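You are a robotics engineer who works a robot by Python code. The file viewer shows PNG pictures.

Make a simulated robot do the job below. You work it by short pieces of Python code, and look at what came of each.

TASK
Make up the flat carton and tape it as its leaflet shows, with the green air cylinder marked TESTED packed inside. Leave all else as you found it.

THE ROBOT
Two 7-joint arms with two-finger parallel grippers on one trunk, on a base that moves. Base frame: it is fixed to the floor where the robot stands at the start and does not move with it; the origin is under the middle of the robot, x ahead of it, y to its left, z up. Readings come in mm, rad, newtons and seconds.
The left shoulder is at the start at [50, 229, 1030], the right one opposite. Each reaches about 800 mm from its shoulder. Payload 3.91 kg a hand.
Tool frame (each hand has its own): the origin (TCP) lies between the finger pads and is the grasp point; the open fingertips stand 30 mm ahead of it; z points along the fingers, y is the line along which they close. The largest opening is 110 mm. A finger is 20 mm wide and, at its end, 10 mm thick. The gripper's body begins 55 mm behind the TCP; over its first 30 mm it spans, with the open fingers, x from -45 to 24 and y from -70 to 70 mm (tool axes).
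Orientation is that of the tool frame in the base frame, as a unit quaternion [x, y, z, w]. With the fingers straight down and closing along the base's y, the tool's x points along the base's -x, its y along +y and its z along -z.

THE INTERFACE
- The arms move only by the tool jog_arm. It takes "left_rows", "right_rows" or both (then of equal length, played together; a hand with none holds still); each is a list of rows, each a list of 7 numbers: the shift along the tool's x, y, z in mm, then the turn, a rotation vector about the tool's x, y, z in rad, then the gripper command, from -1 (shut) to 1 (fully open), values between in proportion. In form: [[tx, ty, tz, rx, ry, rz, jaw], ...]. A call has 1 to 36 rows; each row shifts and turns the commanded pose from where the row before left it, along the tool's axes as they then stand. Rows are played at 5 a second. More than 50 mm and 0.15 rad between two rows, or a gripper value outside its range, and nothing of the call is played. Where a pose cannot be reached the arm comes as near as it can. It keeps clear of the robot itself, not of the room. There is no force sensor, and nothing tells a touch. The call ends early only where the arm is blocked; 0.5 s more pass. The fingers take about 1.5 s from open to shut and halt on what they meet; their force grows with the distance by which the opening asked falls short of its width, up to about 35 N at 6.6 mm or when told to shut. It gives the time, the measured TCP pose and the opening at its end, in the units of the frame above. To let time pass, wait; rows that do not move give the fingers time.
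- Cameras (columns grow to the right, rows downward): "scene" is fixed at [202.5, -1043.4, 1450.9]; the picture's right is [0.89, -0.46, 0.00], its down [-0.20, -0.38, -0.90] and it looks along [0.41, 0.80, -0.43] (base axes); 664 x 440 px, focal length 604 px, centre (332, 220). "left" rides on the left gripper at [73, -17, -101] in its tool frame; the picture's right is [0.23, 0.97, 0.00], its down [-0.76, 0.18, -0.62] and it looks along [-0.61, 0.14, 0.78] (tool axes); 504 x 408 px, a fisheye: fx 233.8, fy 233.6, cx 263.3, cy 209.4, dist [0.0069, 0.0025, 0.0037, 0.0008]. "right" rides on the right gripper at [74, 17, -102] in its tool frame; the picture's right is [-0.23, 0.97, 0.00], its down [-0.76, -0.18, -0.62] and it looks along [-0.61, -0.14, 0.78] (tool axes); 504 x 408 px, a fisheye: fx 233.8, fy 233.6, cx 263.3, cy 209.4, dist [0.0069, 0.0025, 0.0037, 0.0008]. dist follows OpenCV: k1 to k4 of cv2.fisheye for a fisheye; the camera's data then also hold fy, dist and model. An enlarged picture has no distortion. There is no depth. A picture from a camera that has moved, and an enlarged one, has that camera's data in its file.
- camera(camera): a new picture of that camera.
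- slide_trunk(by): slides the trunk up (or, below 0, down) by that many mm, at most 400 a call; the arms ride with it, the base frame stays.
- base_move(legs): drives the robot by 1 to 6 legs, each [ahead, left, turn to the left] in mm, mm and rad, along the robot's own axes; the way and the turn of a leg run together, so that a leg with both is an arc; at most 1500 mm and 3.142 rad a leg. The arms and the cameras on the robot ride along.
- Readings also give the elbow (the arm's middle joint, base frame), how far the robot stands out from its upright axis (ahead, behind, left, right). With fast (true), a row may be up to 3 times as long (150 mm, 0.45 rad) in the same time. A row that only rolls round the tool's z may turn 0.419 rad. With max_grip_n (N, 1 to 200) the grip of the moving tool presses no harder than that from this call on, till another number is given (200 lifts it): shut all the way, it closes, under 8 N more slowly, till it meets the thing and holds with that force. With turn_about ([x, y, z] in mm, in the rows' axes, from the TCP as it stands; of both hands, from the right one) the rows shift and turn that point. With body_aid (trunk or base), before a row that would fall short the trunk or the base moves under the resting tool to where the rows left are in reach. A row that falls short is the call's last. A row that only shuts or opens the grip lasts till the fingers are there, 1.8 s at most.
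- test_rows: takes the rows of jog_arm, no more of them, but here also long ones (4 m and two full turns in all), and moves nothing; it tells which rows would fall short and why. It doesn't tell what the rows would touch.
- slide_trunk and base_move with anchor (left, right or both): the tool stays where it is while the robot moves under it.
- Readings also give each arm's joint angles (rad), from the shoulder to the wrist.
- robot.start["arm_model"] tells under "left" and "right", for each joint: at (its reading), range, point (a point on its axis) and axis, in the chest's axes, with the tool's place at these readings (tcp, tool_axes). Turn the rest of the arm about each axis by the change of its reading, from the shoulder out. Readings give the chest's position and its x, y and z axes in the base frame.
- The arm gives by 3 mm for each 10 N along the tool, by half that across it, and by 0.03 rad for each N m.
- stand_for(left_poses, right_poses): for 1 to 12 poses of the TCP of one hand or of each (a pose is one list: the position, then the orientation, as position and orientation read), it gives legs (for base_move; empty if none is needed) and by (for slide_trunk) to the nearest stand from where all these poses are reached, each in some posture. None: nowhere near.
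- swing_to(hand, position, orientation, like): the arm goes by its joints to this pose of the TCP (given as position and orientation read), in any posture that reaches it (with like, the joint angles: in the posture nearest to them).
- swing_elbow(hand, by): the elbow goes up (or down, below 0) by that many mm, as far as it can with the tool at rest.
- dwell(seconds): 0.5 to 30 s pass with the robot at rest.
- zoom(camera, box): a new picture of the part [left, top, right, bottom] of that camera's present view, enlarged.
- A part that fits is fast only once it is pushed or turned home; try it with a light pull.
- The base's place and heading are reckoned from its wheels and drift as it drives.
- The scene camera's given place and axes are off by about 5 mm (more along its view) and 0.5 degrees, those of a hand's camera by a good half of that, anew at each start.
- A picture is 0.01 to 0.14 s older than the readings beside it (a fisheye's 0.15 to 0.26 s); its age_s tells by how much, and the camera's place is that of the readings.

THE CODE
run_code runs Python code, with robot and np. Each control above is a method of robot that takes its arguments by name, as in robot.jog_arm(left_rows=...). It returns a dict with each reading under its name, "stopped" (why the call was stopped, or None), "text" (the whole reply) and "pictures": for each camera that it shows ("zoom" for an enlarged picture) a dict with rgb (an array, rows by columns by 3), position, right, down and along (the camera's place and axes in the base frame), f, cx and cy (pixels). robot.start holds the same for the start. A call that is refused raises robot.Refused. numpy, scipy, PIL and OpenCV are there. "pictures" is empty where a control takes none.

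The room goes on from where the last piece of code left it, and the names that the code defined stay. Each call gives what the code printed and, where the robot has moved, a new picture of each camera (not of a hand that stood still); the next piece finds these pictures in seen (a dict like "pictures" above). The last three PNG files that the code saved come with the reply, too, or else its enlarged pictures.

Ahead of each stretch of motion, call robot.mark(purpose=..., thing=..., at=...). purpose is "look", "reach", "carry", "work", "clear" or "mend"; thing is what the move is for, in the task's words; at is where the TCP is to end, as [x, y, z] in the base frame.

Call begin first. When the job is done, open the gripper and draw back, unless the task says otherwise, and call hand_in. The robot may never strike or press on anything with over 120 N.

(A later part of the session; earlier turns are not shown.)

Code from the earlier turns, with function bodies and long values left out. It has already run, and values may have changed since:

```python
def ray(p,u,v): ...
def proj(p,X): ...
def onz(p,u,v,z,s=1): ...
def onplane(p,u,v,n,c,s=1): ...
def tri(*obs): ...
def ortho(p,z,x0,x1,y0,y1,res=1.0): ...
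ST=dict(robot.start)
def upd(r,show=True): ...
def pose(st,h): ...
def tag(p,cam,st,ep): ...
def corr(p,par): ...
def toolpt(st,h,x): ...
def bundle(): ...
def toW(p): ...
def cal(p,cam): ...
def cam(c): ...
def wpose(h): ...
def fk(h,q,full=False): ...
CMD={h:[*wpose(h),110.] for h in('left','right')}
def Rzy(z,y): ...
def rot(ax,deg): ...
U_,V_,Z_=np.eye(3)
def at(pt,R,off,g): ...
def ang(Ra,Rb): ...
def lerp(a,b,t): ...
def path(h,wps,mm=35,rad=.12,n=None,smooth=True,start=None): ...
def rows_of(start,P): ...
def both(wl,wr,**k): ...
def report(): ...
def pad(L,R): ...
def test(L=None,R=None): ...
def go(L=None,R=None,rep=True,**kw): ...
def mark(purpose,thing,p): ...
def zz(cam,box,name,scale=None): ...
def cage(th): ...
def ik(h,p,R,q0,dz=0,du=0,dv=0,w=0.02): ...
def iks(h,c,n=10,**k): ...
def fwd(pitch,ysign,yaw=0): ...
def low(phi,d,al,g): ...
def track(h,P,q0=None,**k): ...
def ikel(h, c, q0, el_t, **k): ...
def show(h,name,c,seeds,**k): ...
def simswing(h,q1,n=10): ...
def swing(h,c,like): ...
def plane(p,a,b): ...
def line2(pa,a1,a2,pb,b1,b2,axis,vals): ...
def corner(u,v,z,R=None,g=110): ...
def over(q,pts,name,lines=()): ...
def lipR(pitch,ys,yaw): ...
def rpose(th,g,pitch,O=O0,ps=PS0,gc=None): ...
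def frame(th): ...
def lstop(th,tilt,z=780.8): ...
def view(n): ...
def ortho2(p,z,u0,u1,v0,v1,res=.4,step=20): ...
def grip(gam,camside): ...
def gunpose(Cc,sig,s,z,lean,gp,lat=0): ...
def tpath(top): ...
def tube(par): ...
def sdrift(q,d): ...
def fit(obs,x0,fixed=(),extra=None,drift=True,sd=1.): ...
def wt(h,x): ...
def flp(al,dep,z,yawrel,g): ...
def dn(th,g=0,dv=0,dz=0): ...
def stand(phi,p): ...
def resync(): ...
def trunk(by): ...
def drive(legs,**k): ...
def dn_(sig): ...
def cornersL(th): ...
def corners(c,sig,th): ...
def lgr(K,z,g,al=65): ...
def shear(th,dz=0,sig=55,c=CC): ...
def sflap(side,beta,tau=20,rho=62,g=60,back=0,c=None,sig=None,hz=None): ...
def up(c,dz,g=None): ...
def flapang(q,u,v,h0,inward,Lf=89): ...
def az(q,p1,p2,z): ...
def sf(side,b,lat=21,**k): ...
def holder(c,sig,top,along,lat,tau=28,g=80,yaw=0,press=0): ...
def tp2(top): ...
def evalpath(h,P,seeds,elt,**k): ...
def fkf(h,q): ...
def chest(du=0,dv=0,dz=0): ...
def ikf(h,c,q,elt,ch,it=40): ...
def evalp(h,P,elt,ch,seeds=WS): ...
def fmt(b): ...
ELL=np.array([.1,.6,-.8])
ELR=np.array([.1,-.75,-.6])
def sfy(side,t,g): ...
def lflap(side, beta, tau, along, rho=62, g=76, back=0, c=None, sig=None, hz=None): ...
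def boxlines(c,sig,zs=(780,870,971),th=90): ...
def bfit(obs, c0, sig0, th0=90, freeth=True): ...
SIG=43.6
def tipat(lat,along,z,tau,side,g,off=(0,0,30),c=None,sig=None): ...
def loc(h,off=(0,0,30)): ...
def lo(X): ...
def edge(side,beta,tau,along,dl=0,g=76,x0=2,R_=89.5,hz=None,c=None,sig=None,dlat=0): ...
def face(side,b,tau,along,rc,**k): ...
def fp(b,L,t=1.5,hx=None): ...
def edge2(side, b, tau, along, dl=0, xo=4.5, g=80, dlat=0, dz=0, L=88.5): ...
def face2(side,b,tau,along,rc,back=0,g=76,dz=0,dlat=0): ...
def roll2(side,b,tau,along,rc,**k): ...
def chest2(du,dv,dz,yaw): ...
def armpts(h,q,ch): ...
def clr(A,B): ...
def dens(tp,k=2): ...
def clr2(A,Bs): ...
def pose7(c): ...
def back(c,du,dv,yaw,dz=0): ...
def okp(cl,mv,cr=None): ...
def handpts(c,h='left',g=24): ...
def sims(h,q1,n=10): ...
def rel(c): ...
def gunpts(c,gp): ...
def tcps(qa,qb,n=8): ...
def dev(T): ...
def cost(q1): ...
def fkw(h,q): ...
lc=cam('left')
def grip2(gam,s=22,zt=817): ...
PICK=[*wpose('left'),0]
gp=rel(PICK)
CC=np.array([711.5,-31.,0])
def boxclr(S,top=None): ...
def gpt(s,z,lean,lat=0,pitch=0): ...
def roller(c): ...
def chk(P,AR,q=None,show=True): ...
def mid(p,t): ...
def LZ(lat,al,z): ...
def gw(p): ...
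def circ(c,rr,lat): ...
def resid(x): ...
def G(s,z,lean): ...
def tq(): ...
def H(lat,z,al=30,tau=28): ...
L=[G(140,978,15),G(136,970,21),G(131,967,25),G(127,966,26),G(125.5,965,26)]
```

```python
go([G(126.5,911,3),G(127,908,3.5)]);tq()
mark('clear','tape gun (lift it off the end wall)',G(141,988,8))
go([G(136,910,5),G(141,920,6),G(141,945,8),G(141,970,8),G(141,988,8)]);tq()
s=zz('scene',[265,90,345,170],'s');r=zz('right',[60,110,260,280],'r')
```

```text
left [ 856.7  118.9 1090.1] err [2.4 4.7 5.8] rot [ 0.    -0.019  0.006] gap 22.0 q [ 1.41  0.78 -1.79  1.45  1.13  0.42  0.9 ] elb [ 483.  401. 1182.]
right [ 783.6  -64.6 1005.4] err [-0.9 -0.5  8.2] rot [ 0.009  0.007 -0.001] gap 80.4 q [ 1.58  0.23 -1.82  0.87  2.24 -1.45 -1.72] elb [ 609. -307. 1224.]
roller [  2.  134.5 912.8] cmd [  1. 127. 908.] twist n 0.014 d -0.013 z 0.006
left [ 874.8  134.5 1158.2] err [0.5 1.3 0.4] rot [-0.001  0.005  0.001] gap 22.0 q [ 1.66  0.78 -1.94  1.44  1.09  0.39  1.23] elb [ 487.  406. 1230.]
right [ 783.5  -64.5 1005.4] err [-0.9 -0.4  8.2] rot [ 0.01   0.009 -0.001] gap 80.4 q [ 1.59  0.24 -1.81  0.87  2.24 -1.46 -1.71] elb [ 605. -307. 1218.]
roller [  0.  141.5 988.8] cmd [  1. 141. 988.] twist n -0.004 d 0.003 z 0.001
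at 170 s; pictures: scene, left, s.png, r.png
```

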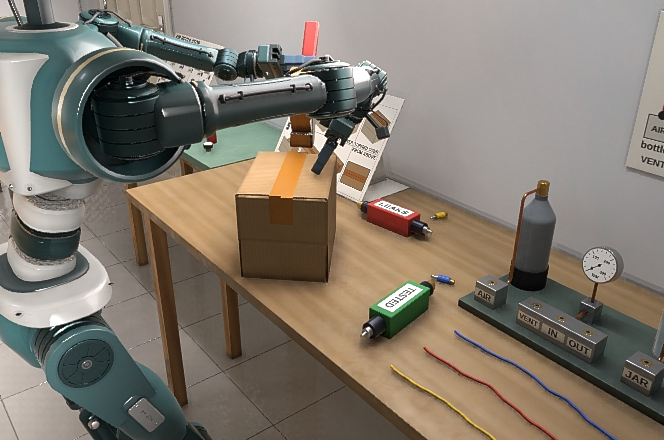

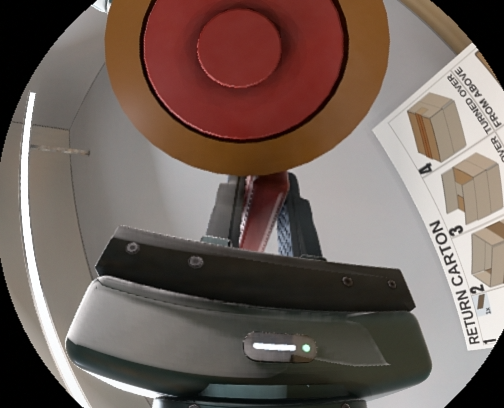

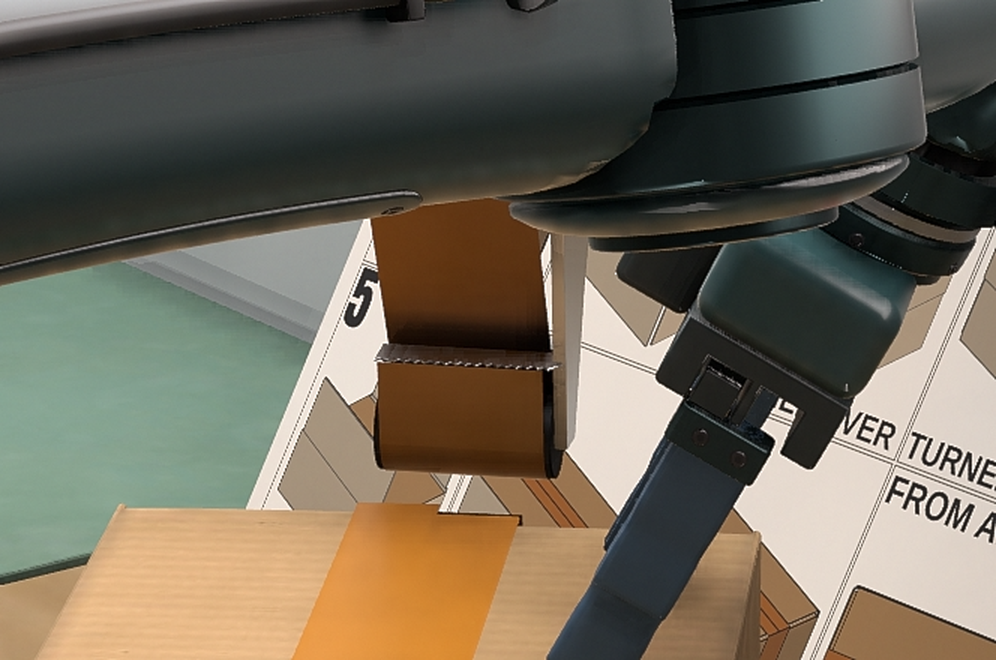

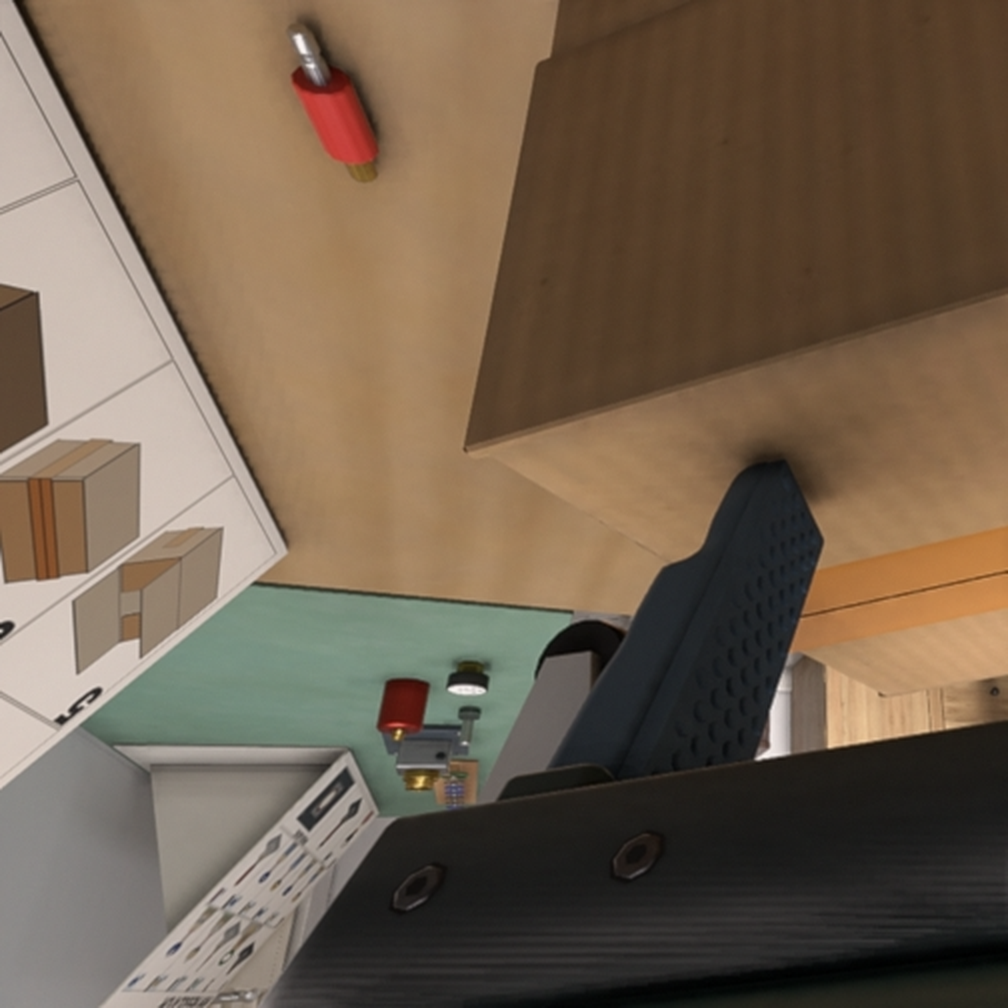

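```python
def campx(c,X,h='left'):
    p=dict(lc);tl=np.array([73,-17,-101.]) if h=='left' else np.array([74,17,-102.])
    A_=np.array([[.23,.97,0],[-.76,.18,-.62],[-.61,.14,.78]]) if h=='left' else np.array([[-.23,.97,0],[-.76,-.18,-.62],[-.61,-.14,.78]])
    p['position']=c[0]+c[1]@tl;p['right'],p['down'],p['along']=[c[1]@a for a in A_];return proj(p,X).round(0),p['position']
c0=CMD['left']
def mid2(p,t): c=lerp(c0,PICK,t);return [np.array(p,float),c[1],0]
tail=[LZ(0,122,970),LZ(0,122,900)]
for p,t in(([830,250,1120],.35),([800,310,1050],.6),([785,350,980],.8),([775,375,900],.95)):
    c=mid2(p,t);uv,cp=campx(c,tail);print(t,uv.tolist(),lo(cp))
wl=[mid2([850,200,1150],.18),mid2([800,310,1050],.6),mid2([780,365,940],.88),up(PICK,45)]
P=path('left',wl,mm=42,rad=.13);print(len(P));test(L=P+[up(PICK,20),PICK]);track('left',P+[PICK])
for c in P: G_=gunpts(c,gp);print(c[0].round(0),roller(c).round(0),round(boxclr(G_)),round(G_[0][:,0].max()),round((G_[0][:,2]-G_[1]).min()),campx(c,tail)[0].tolist())
```

```text
0.35 [[235.0, -52.0], [285.0, -66.0]] [-219.8  201.7 1132. ]
0.6 [[109.0, 8.0], [157.0, -11.0]] [-263.   215.9 1104.1]
0.8 [[-5.0, 50.0], [50.0, 26.0]] [-274.8  232.9 1060.4]
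0.95 [[-145.0, 93.0], [-65.0, 58.0]] [-274.7  245.9  993.9]
13
left hand would fall short: row 7, 8, 9, 10, 11, 12, 13 (row 7: joint 3, 7 at its end (1 is at the shoulder); short by 30.0 mm and 0.122 rad; another posture of the arm reaches the last pose; with body_aid the robot looks for a place from which the rows are in reach)
track err 5.17 min margin 0.01 [ 1.2   0.33 -2.56  0.04 -0.4   1.22  2.99] elbow [ 530.  293. 1096.]
[ 863.  165. 1156.] [787. 106. 989.] 7 918 974 [[382.0, -130.0], [452.0, -145.0]]
[ 853.  193. 1151.] [761. 143. 990.] 12 913 973 [[335.0, -102.0], [394.0, -115.0]]
[ 842.  218. 1144.] [735. 175. 990.] 25 909 972 [[295.0, -80.0], [348.0, -92.0]]
[ 832.  240. 1130.] [710. 204. 986.] 57 904 965 [[255.0, -59.0], [305.0, -72.0]]
[ 822.  262. 1110.] [686. 230. 978.] 78 898 956 [[214.0, -39.0], [262.0, -54.0]]
[ 813.  281. 1088.] [664. 254. 968.] 83 893 945 [[172.0, -20.0], [221.0, -36.0]]
[ 804.  300. 1063.] [645. 275. 959.] 85 888 934 [[131.0, -1.0], [180.0, -20.0]]
[ 797.  318. 1039.] [628. 294. 950.] 93 883 924 [[90.0, 15.0], [139.0, -5.0]]
[ 791.  335. 1010.] [614. 311. 938.] 106 879 912 [[45.0, 32.0], [96.0, 10.0]]
[786. 350. 978.] [603. 325. 923.] 120 874 896 [[-6.0, 50.0], [50.0, 25.0]]
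[780. 364. 943.] [594. 336. 907.] 134 869 879 [[-64.0, 69.0], [-1.0, 41.0]]
[775. 375. 905.] [587. 344. 883.] 145 862 855 [[-133.0, 90.0], [-57.0, 57.0]]
[770. 385. 863.] [581. 349. 855.] 155 856 825 [[-230.0, 118.0], [-129.0, 75.0]]
at 170 s; pictures: scene
```

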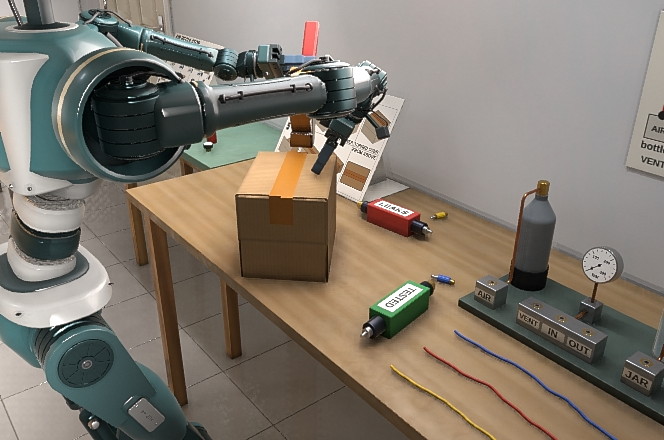

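```python
ch=chest();q0=np.array(ST['left_joint angles']);AR=armpts('right',np.array(ST['right_joint angles']),ch)
def simg(q0,q1,n=8):
    for t in np.linspace(0,1,n+1):
        c=fkw('left',q0+(q1-q0)*t);G_=gunpts(c,gp)
        print(c[0].round(0),'rol',roller(c).round(0),'box',round(boxclr(G_)),'umax',round((G_[0][:,0]+G_[1]).max()),'low',round((G_[0][:,2]-G_[1]).min()),'R',round(clr(AR,G_)))
for dz,elt in((70,ELL),(70,np.array([.1,.9,-.2]))):
    q1,e,el=ikf('left',up(PICK,dz),[0.9,0.5,-0.6,1.0,0.8,-1.7,0.3],elt,ch,80);print(q1.round(2),e.round(1),el.round(0));simg(q0,q1)
    Pq=[fkw('left',q0+(q1-q0)*t) for t in np.linspace(0,1,17)[1:]];test(L=Pq)
```

```text
[ 0.81  0.53 -0.37  1.03  0.63 -1.68  0.29] 0.3 [ 463.  351. 1045.]
[ 875.  134. 1158.] rol [814.  66. 989.] box 2 umax 940 low 975 R 59
[ 904.  141. 1146.] rol [849.  91. 969.] box 35 umax 966 low 954 R 65
[ 928.  162. 1130.] rol [869. 129. 950.] box 73 umax 989 low 934 R 93
[ 942.  195. 1108.] rol [869. 176. 930.] box 92 umax 1007 low 912 R 137
[ 942.  237. 1076.] rol [847. 226. 909.] box 108 umax 1016 low 888 R 171
[ 927.  283. 1034.] rol [801. 272. 889.] box 119 umax 1011 low 865 R 207
[892. 326. 985.] rol [737. 309. 873.] box 120 umax 987 low 848 R 246
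[839. 361. 934.] rol [660. 334. 869.] box 129 umax 941 low 842 R 286
[770. 385. 888.] rol [581. 349. 880.] box 155 umax 873 low 850 R 324
every row is in reach
[ 1.16  0.79 -1.3   1.03  1.31 -1.36  0.51] 0.0 [ 466.  407. 1131.]
[ 875.  134. 1158.] rol [814.  66. 989.] box 2 umax 940 low 975 R 59
[ 901.  167. 1125.] rol [835. 109. 954.] box 37 umax 968 low 939 R 86
[ 917.  204. 1089.] rol [838. 156. 920.] box 67 umax 987 low 903 R 124
[ 920.  243. 1050.] rol [822. 203. 890.] box 84 umax 996 low 870 R 158
[ 911.  280. 1011.] rol [790. 246. 865.] box 100 umax 994 low 843 R 195
[890. 315. 972.] rol [744. 282. 851.] box 107 umax 981 low 826 R 231
[858. 344. 938.] rol [691. 311. 848.] box 115 umax 956 low 821 R 266
[817. 368. 909.] rol [635. 332. 857.] box 131 umax 919 low 830 R 296
[770. 385. 888.] rol [581. 349. 880.] box 155 umax 873 low 850 R 324
every row is in reach
at 170 s; pictures: scene
```

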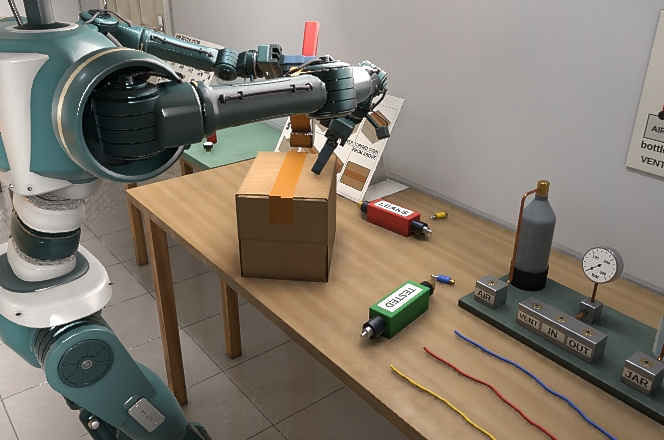

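```python
def retpath(q0,q1,n=14,pull=(-62,10,28)):
    P=[]
    for t in np.linspace(0,1,n+1)[1:]:
        c=fkw('left',q0+(q1-q0)*t);c[0]=c[0]+np.array(pull)*np.sin(np.pi*t)**1.3;c[2]=0;P.append(c)
    return P
P=retpath(q0,q1);P[-1]=up(PICK,70)
P=path('left',P,mm=45,rad=.14,smooth=False)
PD=[up(PICK,42),up(PICK,20),up(PICK,8),up(PICK,2),up(PICK,-.5)]
print(len(P));test(L=P+PD)
for c in P: G_=gunpts(c,gp);print(c[0].round(0),roller(c).round(0),round(boxclr(G_)),round((G_[0][:,0]+G_[1]).max()),round((G_[0][:,2]-G_[1]).min()))
```

```text
13
every row is in reach
[ 883.  155. 1143.] [819.  93. 972.] 16 948 958
[ 883.  179. 1127.] [814. 123. 957.] 32 950 941
[ 879.  204. 1111.] [802. 155. 941.] 43 948 924
[ 871.  230. 1092.] [784. 187. 927.] 56 944 908
[ 863.  256. 1071.] [762. 217. 912.] 57 939 892
[ 853.  280. 1049.] [738. 245. 899.] 64 935 877
[ 843.  303. 1024.] [713. 270. 886.] 75 930 863
[834. 323. 998.] [689. 290. 876.] 90 925 852
[824. 341. 972.] [666. 308. 869.] 105 920 843
[814. 355. 947.] [644. 322. 865.] 119 914 838
[803. 367. 924.] [623. 332. 865.] 131 905 837
[789. 377. 903.] [603. 341. 869.] 143 892 842
[770. 385. 888.] [581. 349. 880.] 155 873 850
at 170 s; pictures: scene
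```

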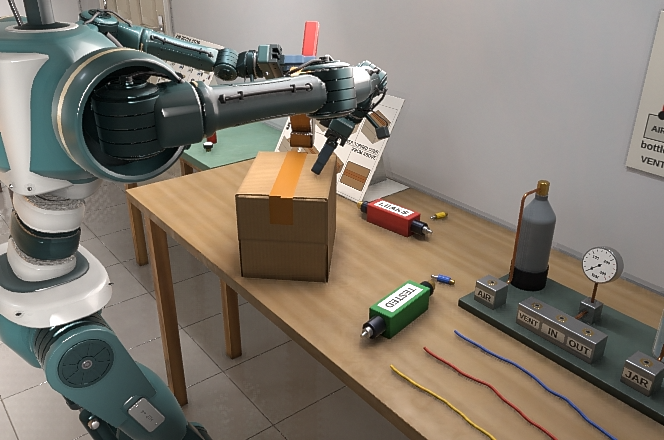

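```python
mark('carry','tape gun (back to its place)',PICK)
R=[H(69,971),H(70,978),H(74,990),H(82,1003)]
R=[CMD['right']]*3+R
go(P+PD,R)
l=zz('left',[100,0,420,260],'l');s=zz('scene',[150,110,370,300],'s')
```

```text
left [771.1 387.7 817.5] err [1.2 3.1 0.3] rot [-0.002 -0.002 -0.   ] gap 22.0 q [ 1.2   0.7  -1.64  0.82  1.55 -1.1   0.44] elb [ 484.  381. 1130.]
right [ 792.9  -73.5 1037.2] err [-0.5 -0.   3. ] rot [ 0.009  0.009 -0.003] gap 80.4 q [ 1.62  0.24 -1.78  0.83  2.24 -1.53 -1.72] elb [ 606. -306. 1233.]
at 174 s; pictures: scene, right, left, l.png, s.png
```

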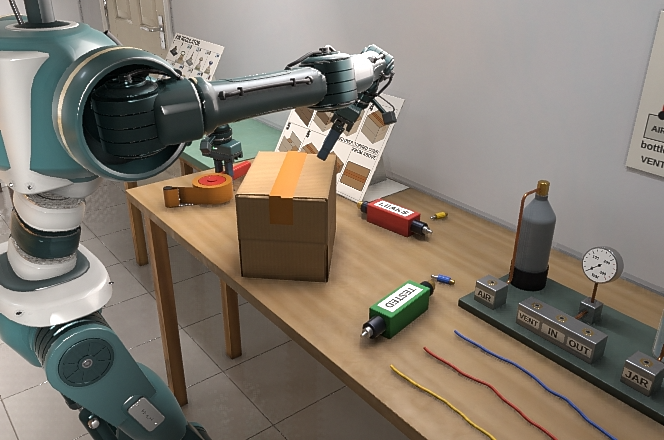

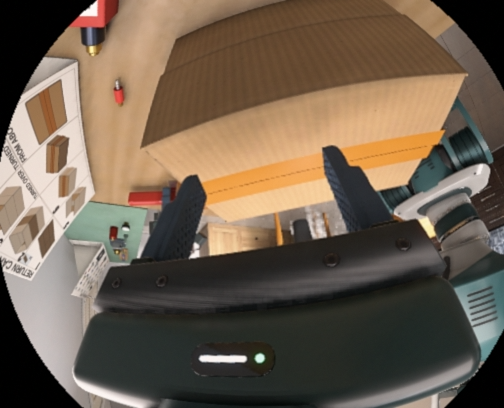

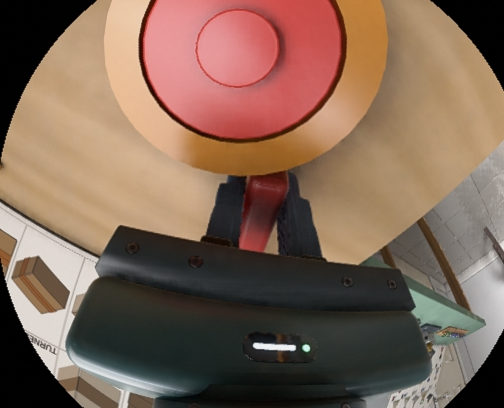

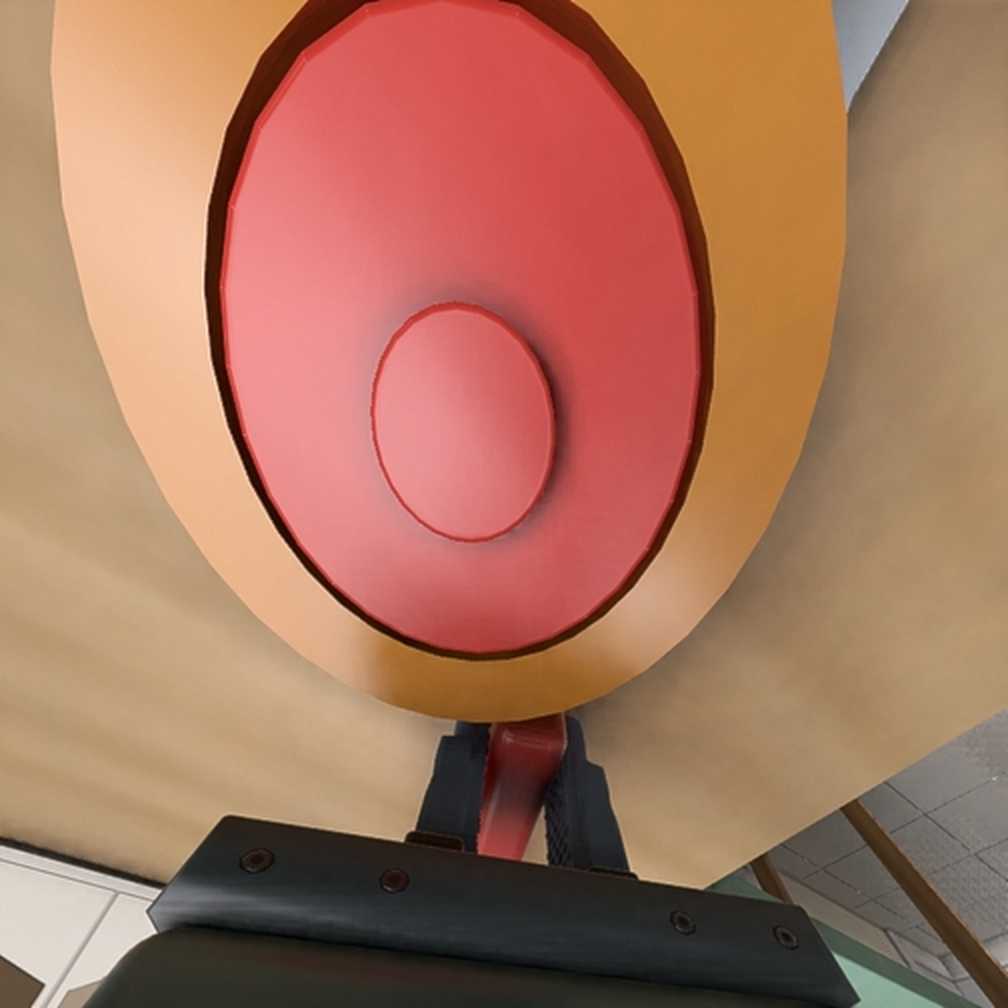

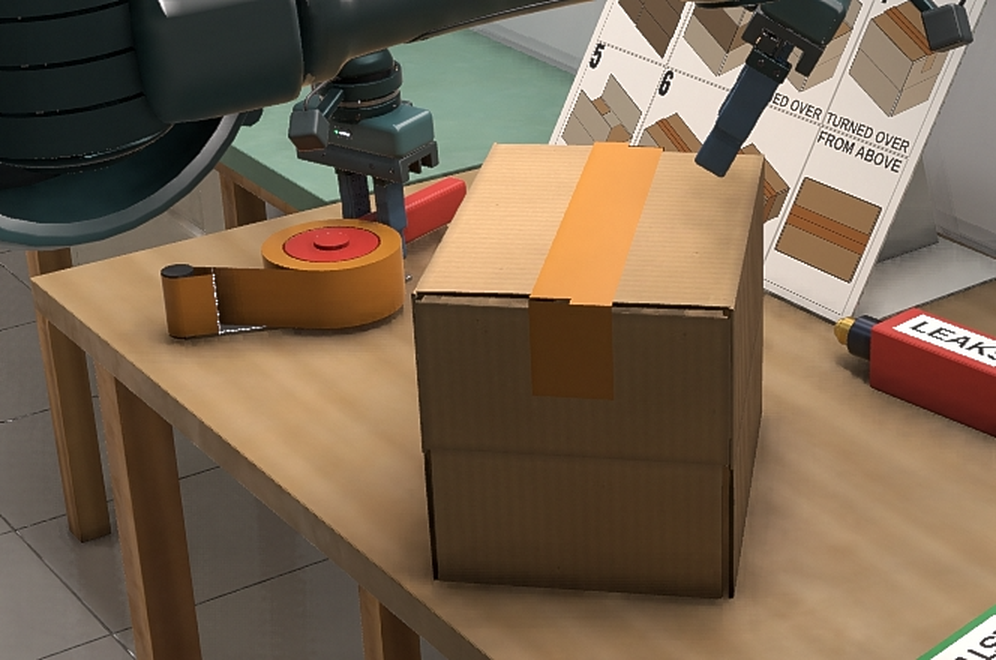

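```python
r=zz('right',[0,0,504,408],'r');over(r,[],'r',boxlines(CC,SIG,(780,974)))
x=bfit([(s,436,578,'B',780,3,-3),(s,730,597,'C',780,-3,3),(s,414,294,'B',974,0,3),(s,733,308,'C',974,0,3),(s,496,145,'A',974,0,3),(s,763,157,'D',974,0,3)],CC,46,88)
```

```text
[708.7 -33.8  47.7  87.4   0.6   6.9   0.3   3.2] [3.9 1.5 2.8 0.9 4.2 3.8]
at 174 s; pictures: r.png
```

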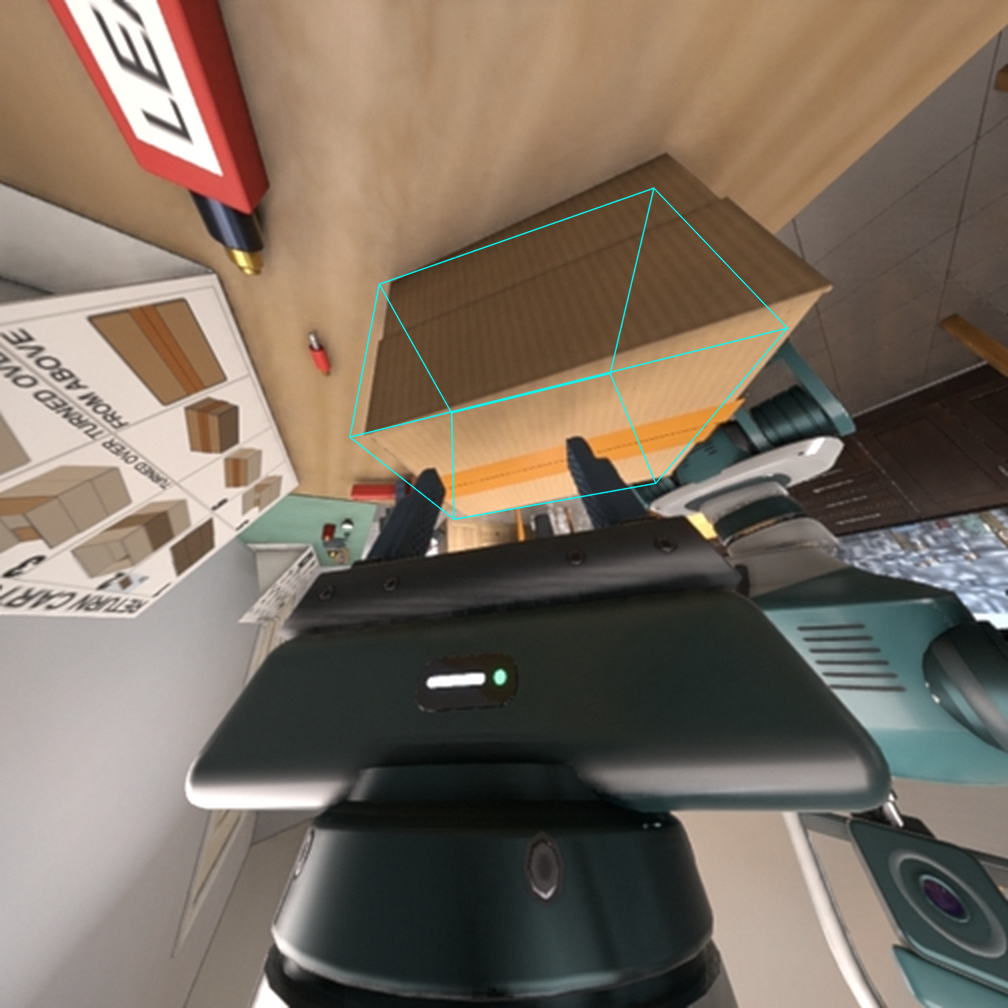

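```python
x=bfit([(s,436,578,'B',780,3,-3),(s,730,597,'C',780,-3,3),(s,414,294,'B',974,0,3),(s,733,308,'C',974,0,3),(s,496,145,'A',974,0,3),(s,763,157,'D',974,0,3),
 (r,831,287,'C',973.5,0,3),(r,364,431,'D',973.5,0,3),(r,667,153,'C',780,-3,3),(r,727,197,'C',868,0,3),(r,378,340,'D',868,0,3)],CC,47,88)
CC=np.r_[x[:2],0];SIG=x[2];TH=x[3];d_,n_=dn_(SIG)
ch=chest()
def drv(phi,z,al=-133.5,ax=None,c=None,g=100):
    ax=d_ if ax is None else ax;c=CC if c is None else c
    R=rot(ax,phi)@Rzy(ax,np.cross(ax,-Z_));return at(c+ax*al+Z_*z,R,[0,0,30],g)
print(drv(0,895)[1].round(2))
for sg in(1,-1):
    P=[drv(0,895)]+[drv(sg*a,945) for a in range(0,181,30)]+[drv(sg*180,860)]
    b=evalp('right',P,ELR,ch);print(sg,fmt(b));print(b[4].round(2)[[0,1,4,7,8]],b[5][[0,-1]].round(0))
def piv(z,az_,el,roll=0,al=133.5,g=0):
    zt=rot(Z_,az_)@n_*np.cos(np.radians(el))-Z_*np.sin(np.radians(el));R=Rzy(zt,np.cross(zt,Z_));R=rot(zt,roll)@R
    k=min(([sx*10,sy*9,30] for sx in(-1,1) for sy in(-1,1)),key=lambda k:(R@k)@d_)
    return at(CC+d_*al+Z_*z,R,k,g)
for az_,el,roll in((-45,30,0),(-45,30,180),(-50,40,0),(-50,40,180),(-50,40,90),(-50,40,-90)):
    P=[piv(z,az_,el,roll) for z in(895,945,860)];b=evalp('left',P,ELL,ch);H_=handpts(P[0],g=0)
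    print(az_,el,roll,fmt(b),b[4][0].round(2) if b else'', 'plane clr',(((H_[0]-CC)@d_-133.5-H_[1])[:7]).round(0),'x',P[0][1][:,0].round(2))
```

```text
[706.9 -40.4  47.6  87.2  -0.    2.1   0.2   2.5] [4.1 2.1 2.8 1.1 4.3 3.7 1.2 3.5 0.6 1.5 0.9]
[[ 0.   -0.74  0.67]
 [ 0.    0.67  0.74]
 [-1.    0.    0.  ]]
1 e0 m0.24(j7) st0.5 j6 0.39
[[ 0.05  1.02 -1.04  1.97  1.04  0.52 -0.43]
 [-0.07  1.07 -0.85  2.15  1.17  0.39 -0.54]
 [-0.07  1.07 -0.85  2.15  1.17  0.39  1.03]
 [-0.07  1.07 -0.85  2.15  1.17  0.39  2.6 ]
 [ 0.11  0.97 -1.15  1.84  0.98  0.6   2.77]] [[ 333. -524. 1044.]
 [ 343. -514. 1032.]]
-1 e0 m0.30(j7) st0.5 j6 0.39
[[ 0.05  1.02 -1.04  1.97 -2.1  -0.52  2.71]
 [-0.07  1.07 -0.85  2.15 -1.98 -0.39  2.6 ]
 [-0.07  1.07 -0.84  2.15 -1.98 -0.39  1.04]
 [-0.07  1.07 -0.84  2.15 -1.98 -0.39 -0.53]
 [ 0.11  0.97 -1.15  1.84 -2.16 -0.6  -0.38]] [[ 334. -525. 1045.]
 [ 343. -514. 1032.]]
-45 30 0 e0 m0.56(j4) st0.3 j6 1.36 [ 0.87  0.29 -0.64  0.77  1.7  -1.38  1.58] plane clr [93. 66. 77. 45. 13. 62. 60.] x [ 0.02 -0.5   0.87]
-45 30 180 e0 m0.56(j4) st0.3 j6 1.36 [ 0.87  0.29 -0.64  0.77  1.7  -1.38 -1.57] plane clr [93. 66. 13. 45. 77. 42. 94.] x [-0.02  0.5  -0.87]
-50 40 0 e0 m0.48(j6) st0.3 j6 1.42 [ 0.94  0.25 -0.65  0.75  1.52 -1.46  1.62] plane clr [88. 63. 72. 43. 14. 64. 44.] x [-0.03 -0.64  0.77]
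-50 40 180 e0 m0.48(j6) st0.3 j6 1.42 [ 0.94  0.25 -0.65  0.75  1.52 -1.46 -1.52] plane clr [ 88.  63.  14.  43.  72.  37. 104.] x [ 0.03  0.64 -0.77]
-50 40 90 e0 m0.48(j6) st0.3 j6 1.42 [ 0.95  0.24 -0.65  0.75  1.52 -1.46  0.05] plane clr [88. 63. 21. 43. 66. 68. 12.] x [-1.    0.04 -0.  ]
-50 40 -90 e0 m0.48(j6) st0.3 j6 1.42 [ 0.95  0.24 -0.65  0.75 -1.62  1.46  0.05] plane clr [ 88.  63.  66.  43.  21.  32. 136.] x [ 1.   -0.04 -0.  ]
at 174 s; pictures: none, as the robot has not moved
```

```python
M_=rot(Z_,SIG-(90-TH))@U_
def drv(phi,z,al=-133,ax=None,c=None,g=100):
    ax=M_ if ax is None else ax;c=CC if c is None else c
    R=rot(ax,phi)@Rzy(ax,np.cross(ax,-Z_));return at(c+ax*al+Z_*z,R,[0,0,30],g)
zt=rot(Z_,-92)@U_*np.cos(np.radians(40))-Z_*np.sin(np.radians(40));RP=rot(zt,50)@Rzy(zt,np.cross(zt,Z_))
KP=min(([sx*10,sy*8,29] for sx in(-1,1) for sy in(-1,1)),key=lambda k:(RP@k)@M_);print(KP,RP.round(2))
def piv(z,al=133,ax=None,c=None,g=0):
    ax=M_ if ax is None else ax;c=CC if c is None else c;return at(c+ax*al+Z_*z,RP,KP,g)
H_=handpts(piv(895),g=0);print('plane clr',(((H_[0]-CC)@M_-133-H_[1])[:7]).round(0))
AX=893
r1=drv(0,AX,-145);cR=CMD['right']
def midR(p,t,g=95): return [np.array(p,float),lerp(cR,r1,t)[1],g]
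wr=[midR(LZ(115,-110,1050),.3),midR(LZ(70,-225,985),.7),drv(0,AX+15,-185),r1]
cL=[PICK[0],PICK[1],48];l1=piv(AX,148)
def midL(p,t,g): return [np.array(p,float),lerp(cL,l1,t)[1],g]
wl=[up(cL,55),midL([790,320,935],.45,25),midL(l1[0]+[8,75,35],.9,0)]
R=path('right',wr,mm=40,rad=.13);L=[cL,cL]+path('left',wl,start=cL,mm=35,rad=.13)
print(len(L),len(R))
for sg in(1,-1):
    FR=[drv(0,AX),drv(0,AX+52)]+[drv(sg*a,AX+52) for a in(45,90,135,180)]+[drv(sg*180,862)]
    test(R=R+FR)
test(L=L+[l1,piv(AX),piv(AX+52),piv(862)])
for c in R: H_=handpts(c,'right',100);print(lo(c[0]).round(0),'box',round(boxclr(H_)),'low',round((H_[0][:,2]-H_[1]).min()),(c[0]+c[1]@[83,17,-112]).round(0))
print(campx(L[-1],[LZ(0,133,970),LZ(0,133,900)]));track('right',R)
```

```text
[10, 8, 29] [[-0.78 -0.63 -0.03]
 [-0.39  0.51 -0.77]
 [ 0.49 -0.59 -0.64]]
plane clr [79. 56. 41. 38. 34. 68.  1.]
12 16
every row is in reach
right hand would fall short: row 21, 22, 23 (row 21: joint 7 at its end (1 is at the shoulder); short by 0.0 mm and 0.785 rad; another posture of the arm reaches the last pose; with body_aid the robot looks for a place from which the rows are in reach)
every row is in reach
[  98.   -3. 1042.] box 36 low 1012 [ 841. -223. 1093.]
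[ 108.  -39. 1047.] box 39 low 1015 [ 814. -265. 1089.]
[ 114.  -71. 1049.] box 40 low 1016 [ 785. -300. 1081.]
[ 116.  -99. 1050.] box 40 low 1016 [ 755. -327. 1071.]
[ 113. -122. 1049.] box 45 low 1014 [ 724. -346. 1059.]
[ 108. -145. 1043.] box 50 low 1009 [ 692. -361. 1042.]
[ 101. -168. 1033.] box 57 low 999 [ 659. -372. 1021.]
[  93. -188. 1020.] box 47 low 977 [ 626. -379.  997.]
[  84. -206. 1005.] box 42 low 951 [ 595. -381.  971.]
[  74. -221.  991.] box 45 low 926 [ 566. -378.  946.]
[  62. -230.  976.] box 52 low 902 [ 540. -368.  922.]
[  44. -233.  959.] box 58 low 876 [ 514. -348.  896.]
[  23. -232.  940.] box 61 low 849 [ 490. -321.  869.]
[   3. -225.  922.] box 60 low 824 [ 472. -288.  844.]
[ -12. -212.  906.] box 46 low 803 [ 464. -256.  823.]
[  -8. -175.  893.] box 9 low 790 [ 491. -231.  810.]
(array([[213.,  30.],
       [263.,  78.]]), array([ 788.384,  192.56 , 1059.51 ]))
track err 0.0 min margin 0.01 [-0.49  0.59 -0.31  2.01  2.74 -0.32 -2.42] elbow [ 203. -446.  983.]
at 174 s; pictures: scene
```

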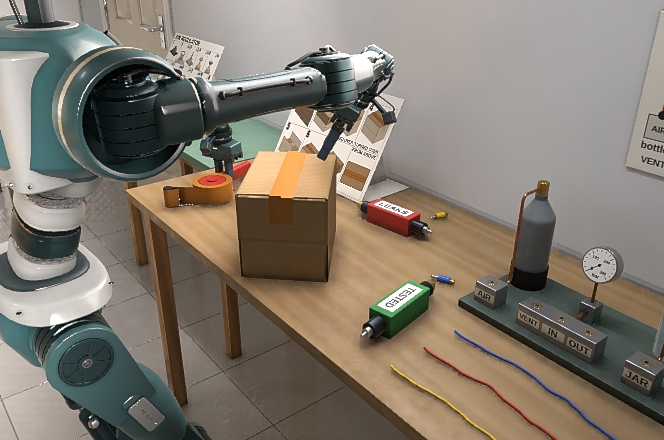

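```python
RP=rot(zt,22)@Rzy(zt,np.cross(zt,Z_));KP=min(([sx*10,sy*8,29] for sx in(-1,1) for sy in(-1,1)),key=lambda k:(RP@k)@M_)
H_=handpts(piv(895),g=0);print(KP,'plane clr',(((H_[0]-CC)@M_-133-H_[1])[:7]).round(0))
l1=piv(AX,148)
wl=[up(cL,55),midL([795,325,935],.45,25),midL(l1[0]+[20,80,25],.9,0)]
L=[cL,cL,cL]+path('left',wl,start=cL,mm=35,rad=.13)
test(L=L+[l1,piv(AX),piv(AX+52),piv(862)])
mark('reach','carton (to turn it upright)',l1)
go(L,R)
l=zz('left',[100,0,400,220],'l');r=zz('right',[0,0,504,408],'r')
```

```text
[10, 8, 29] plane clr [81. 57. 60. 39. 19. 66. 20.]
left hand would fall short: row 13, 14 (row 13: the arm is stretched; short by 26.0 mm and 0.07 rad; another posture of the arm reaches the last pose; with body_aid the robot looks for a place from which the rows are in reach)
clock: 180.1
left_position: [767.7, 382.8, 933.9]
left_orientation: [-0.5, 0.806, -0.278, -0.154]
left_finger_gap: 5.7
left_joint angles: [1.33, 0.283, -1.332, 0.152, 1.972, -1.604, 0.67]
left_elbow: [497.9, 366.9, 1151.1]
left hand out of reach, approached as far as the arm can: row 13 (row 13: the arm is stretched; short by 28.0 mm and 0.087 rad)
right_position: [597.8, -118.7, 943.4]
right_orientation: [-0.425, 0.613, 0.332, 0.577]
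right_finger_gap: 97.4
right_joint angles: [-0.672, 0.688, 0.087, 2.18, 2.149, -0.56, -1.714]
right_elbow: [262.7, -438.5, 1015.7]
left joints allow a turn about the tool's z of: [3.665, -2.269]
right joints allow a turn about the tool's z of: [5.236, -1.396]
trunk travel left (down, up): [-438.0, 65.0]
robot x, y, heading: [238.4, -3.9, 0.247]
stands out: [681.0, 295.0, 407.0, 497.0]
chest position: [235.2, -5.6, 1219.2]
chest axes: [[0.969, 0.2471, 0.0], [-0.2471, 0.969, 0.0], [0.0, 0.0, 1.0]]
left [824.1 238.4 933.9] err [-19.8  68.6   2.1] rot [ 0.133 -0.064 -0.114] gap 5.7 q [ 1.33  0.28 -1.33  0.15  1.97 -1.6   0.67] elb [ 556.  271. 1151.]
right [ 566.7 -224.4  943.4] err [-16.1 -60.6  50.4] rot [-0.141  0.01   0.169] gap 97.4 q [-0.67  0.69  0.09  2.18  2.15 -0.56 -1.71] elb [ 179. -479. 1016.]
at 180 s; pictures: scene, right, left, l.png, r.png
```

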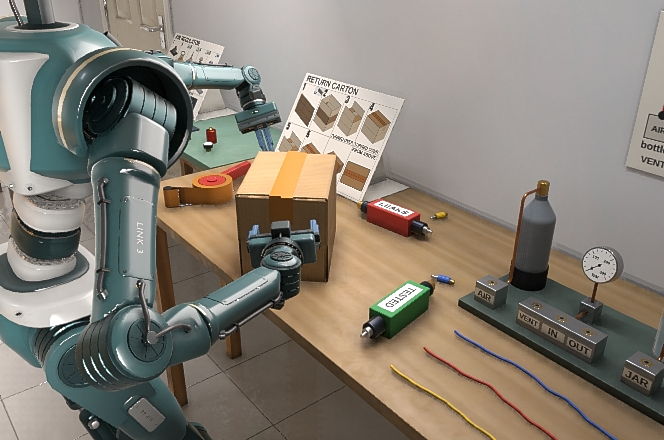

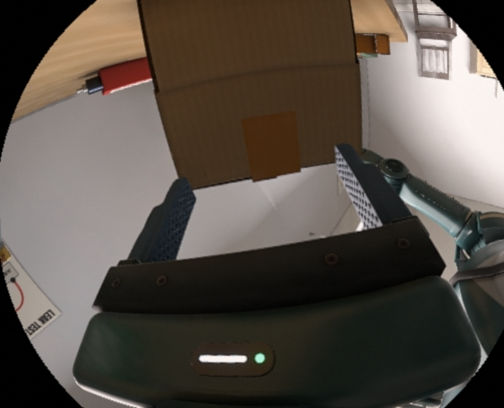

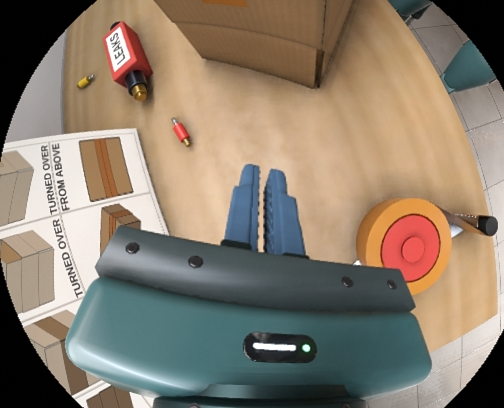

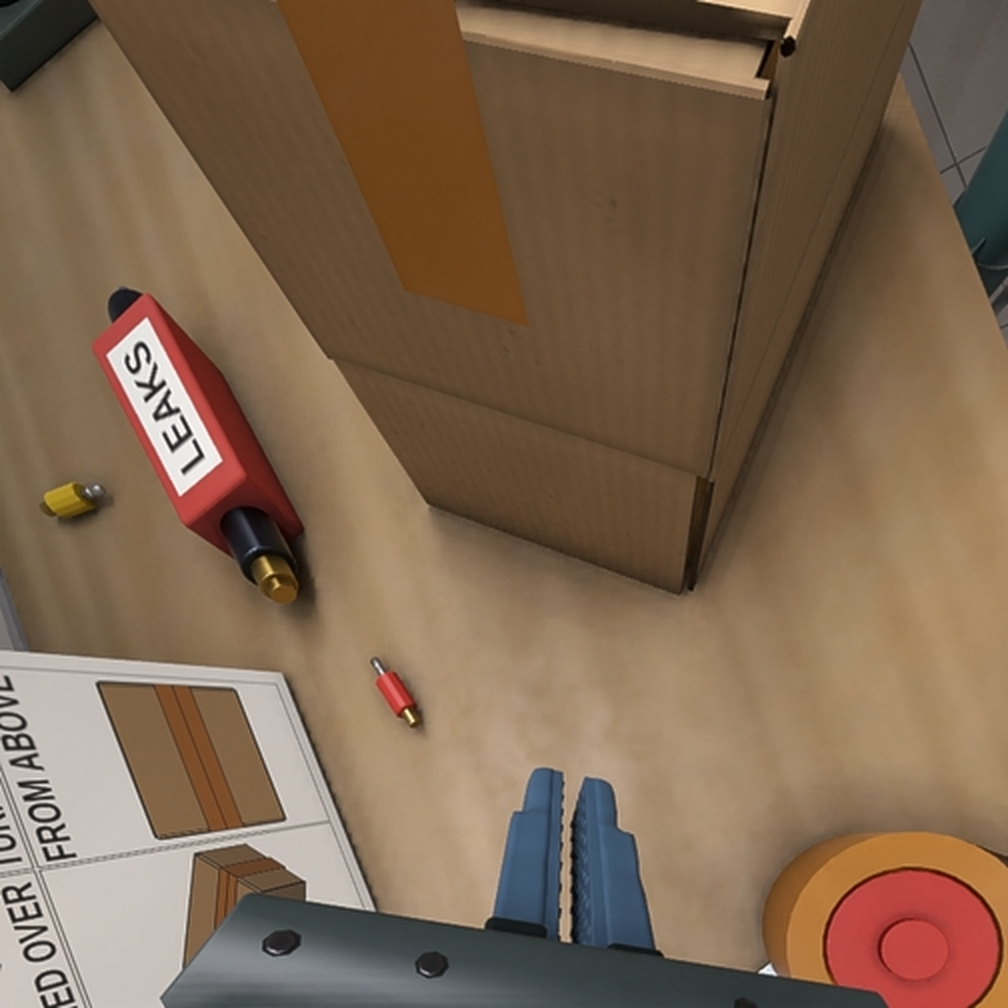

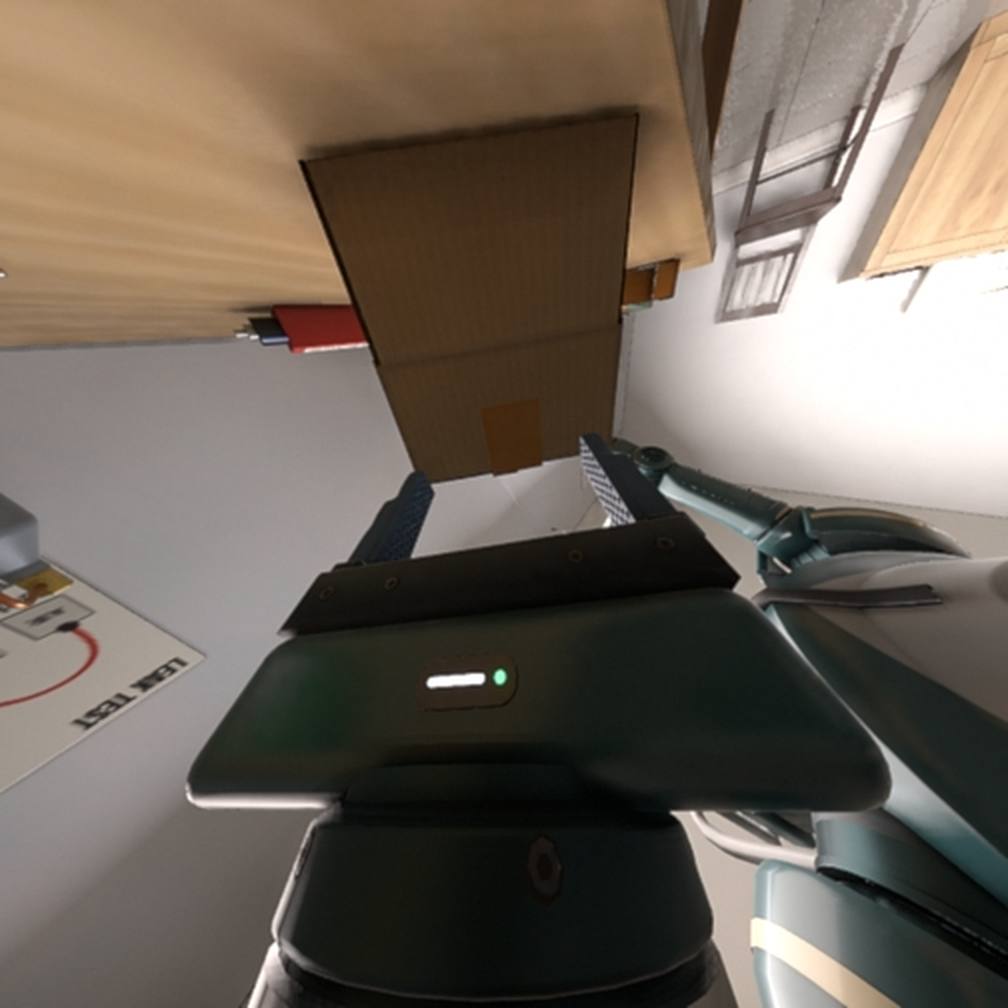

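```python
def test(L=None,R=None):
    L,R=pad(L,R);k={}
    for h,P in(('left',L),('right',R)):
        if P:
            if len(P)>36: P=[P[int(round(i))] for i in np.linspace(0,len(P)-1,36)]
            k[h+'_rows']=rows_of(CMD[h],P)
    t=robot.test_rows(**k)['text'];print(t);return 'every row is in reach' in t
x=bfit([(l,768,97,'A',969.5,3,-1),(l,710,477,'A',868,3,3),(l,330,357,'D',868,3,3),(l,684,594,'A',780,3,-3),(l,428,503,'D',780,3,-3),
 (r,304,161,'C',780,3,-3),(r,636,113,'B',780,3,-3),(r,377,364,'C',868,3,3),(r,621,323,'B',868,3,3)],CC,SIG,TH)
def lm(X): t=np.array(X)-CC;return np.round([t@np.cross(M_,Z_),t@M_,t[2]],1)
print('far',[lm(onz(l,*p)).tolist() for p in((684,594,780),(428,503,780),(710,477,868),(330,357,868),(768,97,969.5))])
print('near',[lm(onz(r,*p)).tolist() for p in((304,161,780),(636,113,780))])
print('tail end',lm(onplane(l,527,325,M_,CC@M_+133)),lm(onplane(l,405,290,M_,CC@M_+133)),lm(onplane(r,483,408,M_,CC@M_-133)),lm(onplane(r,539,399,M_,CC@M_-133)),lm(onplane(r,377,364,M_,CC@M_-133)),lm(onplane(r,621,323,M_,CC@M_-133)))
```

```text
[703.8 -47.5  47.3  88.3   0.6   6.9   0.2   1.9] [1.8 3.9 3.1 2.3 2.6 4.7 3.6 7.5 6.2]
far [[-91.2, 122.9, 780.0], [87.5, 125.9, 780.0], [-93.8, 120.7, 868.0], [93.3, 123.8, 868.0], [-93.9, 127.2, 969.5]]
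near [[97.4, -128.8, 780.0], [-81.2, -133.8, 780.0]]
tail end [-29.7 133.  919.8] [ 16.8 133.  919. ] [  28.6 -133.   913.1] [ -18.4 -133.   914. ] [  97.2 -133.   871.9] [ -84.4 -133.   871.8]
at 180 s; pictures: none, as the robot has not moved
```

```python
CC=CC-2*M_+3*np.cross(M_,Z_);M_=rot(Z_,45.8)@U_
KP=min(([sx*10,sy*8,29] for sx in(-1,1) for sy in(-1,1)),key=lambda k:(RP@k)@M_)
l1=piv(AX,147);r1=drv(0,AX,-147)
cL=CMD['left']
wl=[[(cL[0]+l1[0])/2+[-9,0,0],lerp(cL,l1,.6)[1],0],l1];wr=[drv(0,AX+18,-190),r1]
L,R=both(wl,wr,mm=26,rad=.1)
L+=[piv(AX,a) for a in(140,134,131,129)];R+=[drv(0,AX,-a) for a in(140,134,131,129)]
FL=[piv(AX+54,129)]*5+[piv(862,129)];FR=[drv(a,AX+54,-129) for a in(0,45,90,135,180)]+[drv(180,862,-129)]
if test(L+FL,R+FR):
    mark('reach','carton (to turn it upright)',L[-1]);go(L,R)
    for h in CMD: print(h,((wpose(h)[0]-CMD[h][0])@M_).round(1))
l=zz('left',[100,0,400,260],'l');s=zz('scene',[200,110,400,310],'s')
```

```text
every row is in reach
left [811.3  76.  907.2] err [1.8 1.6 0.4] rot [ 0.007 -0.006  0.008] gap 0.0 q [ 1.14  0.36 -1.3   0.76  2.11 -1.21  1.2 ] elb [ 532.  295. 1100.]
right [ 594.9 -162.2  894. ] err [-1.8 -4.3  1. ] rot [0.005 0.003 0.003] gap 100.4 q [-0.5   0.37 -0.13  1.99  2.1  -0.48 -1.87] elb [ 183. -395.  956.]
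left 2.4
right -4.3
at 182 s; pictures: scene, right, left, l.png, s.png
```

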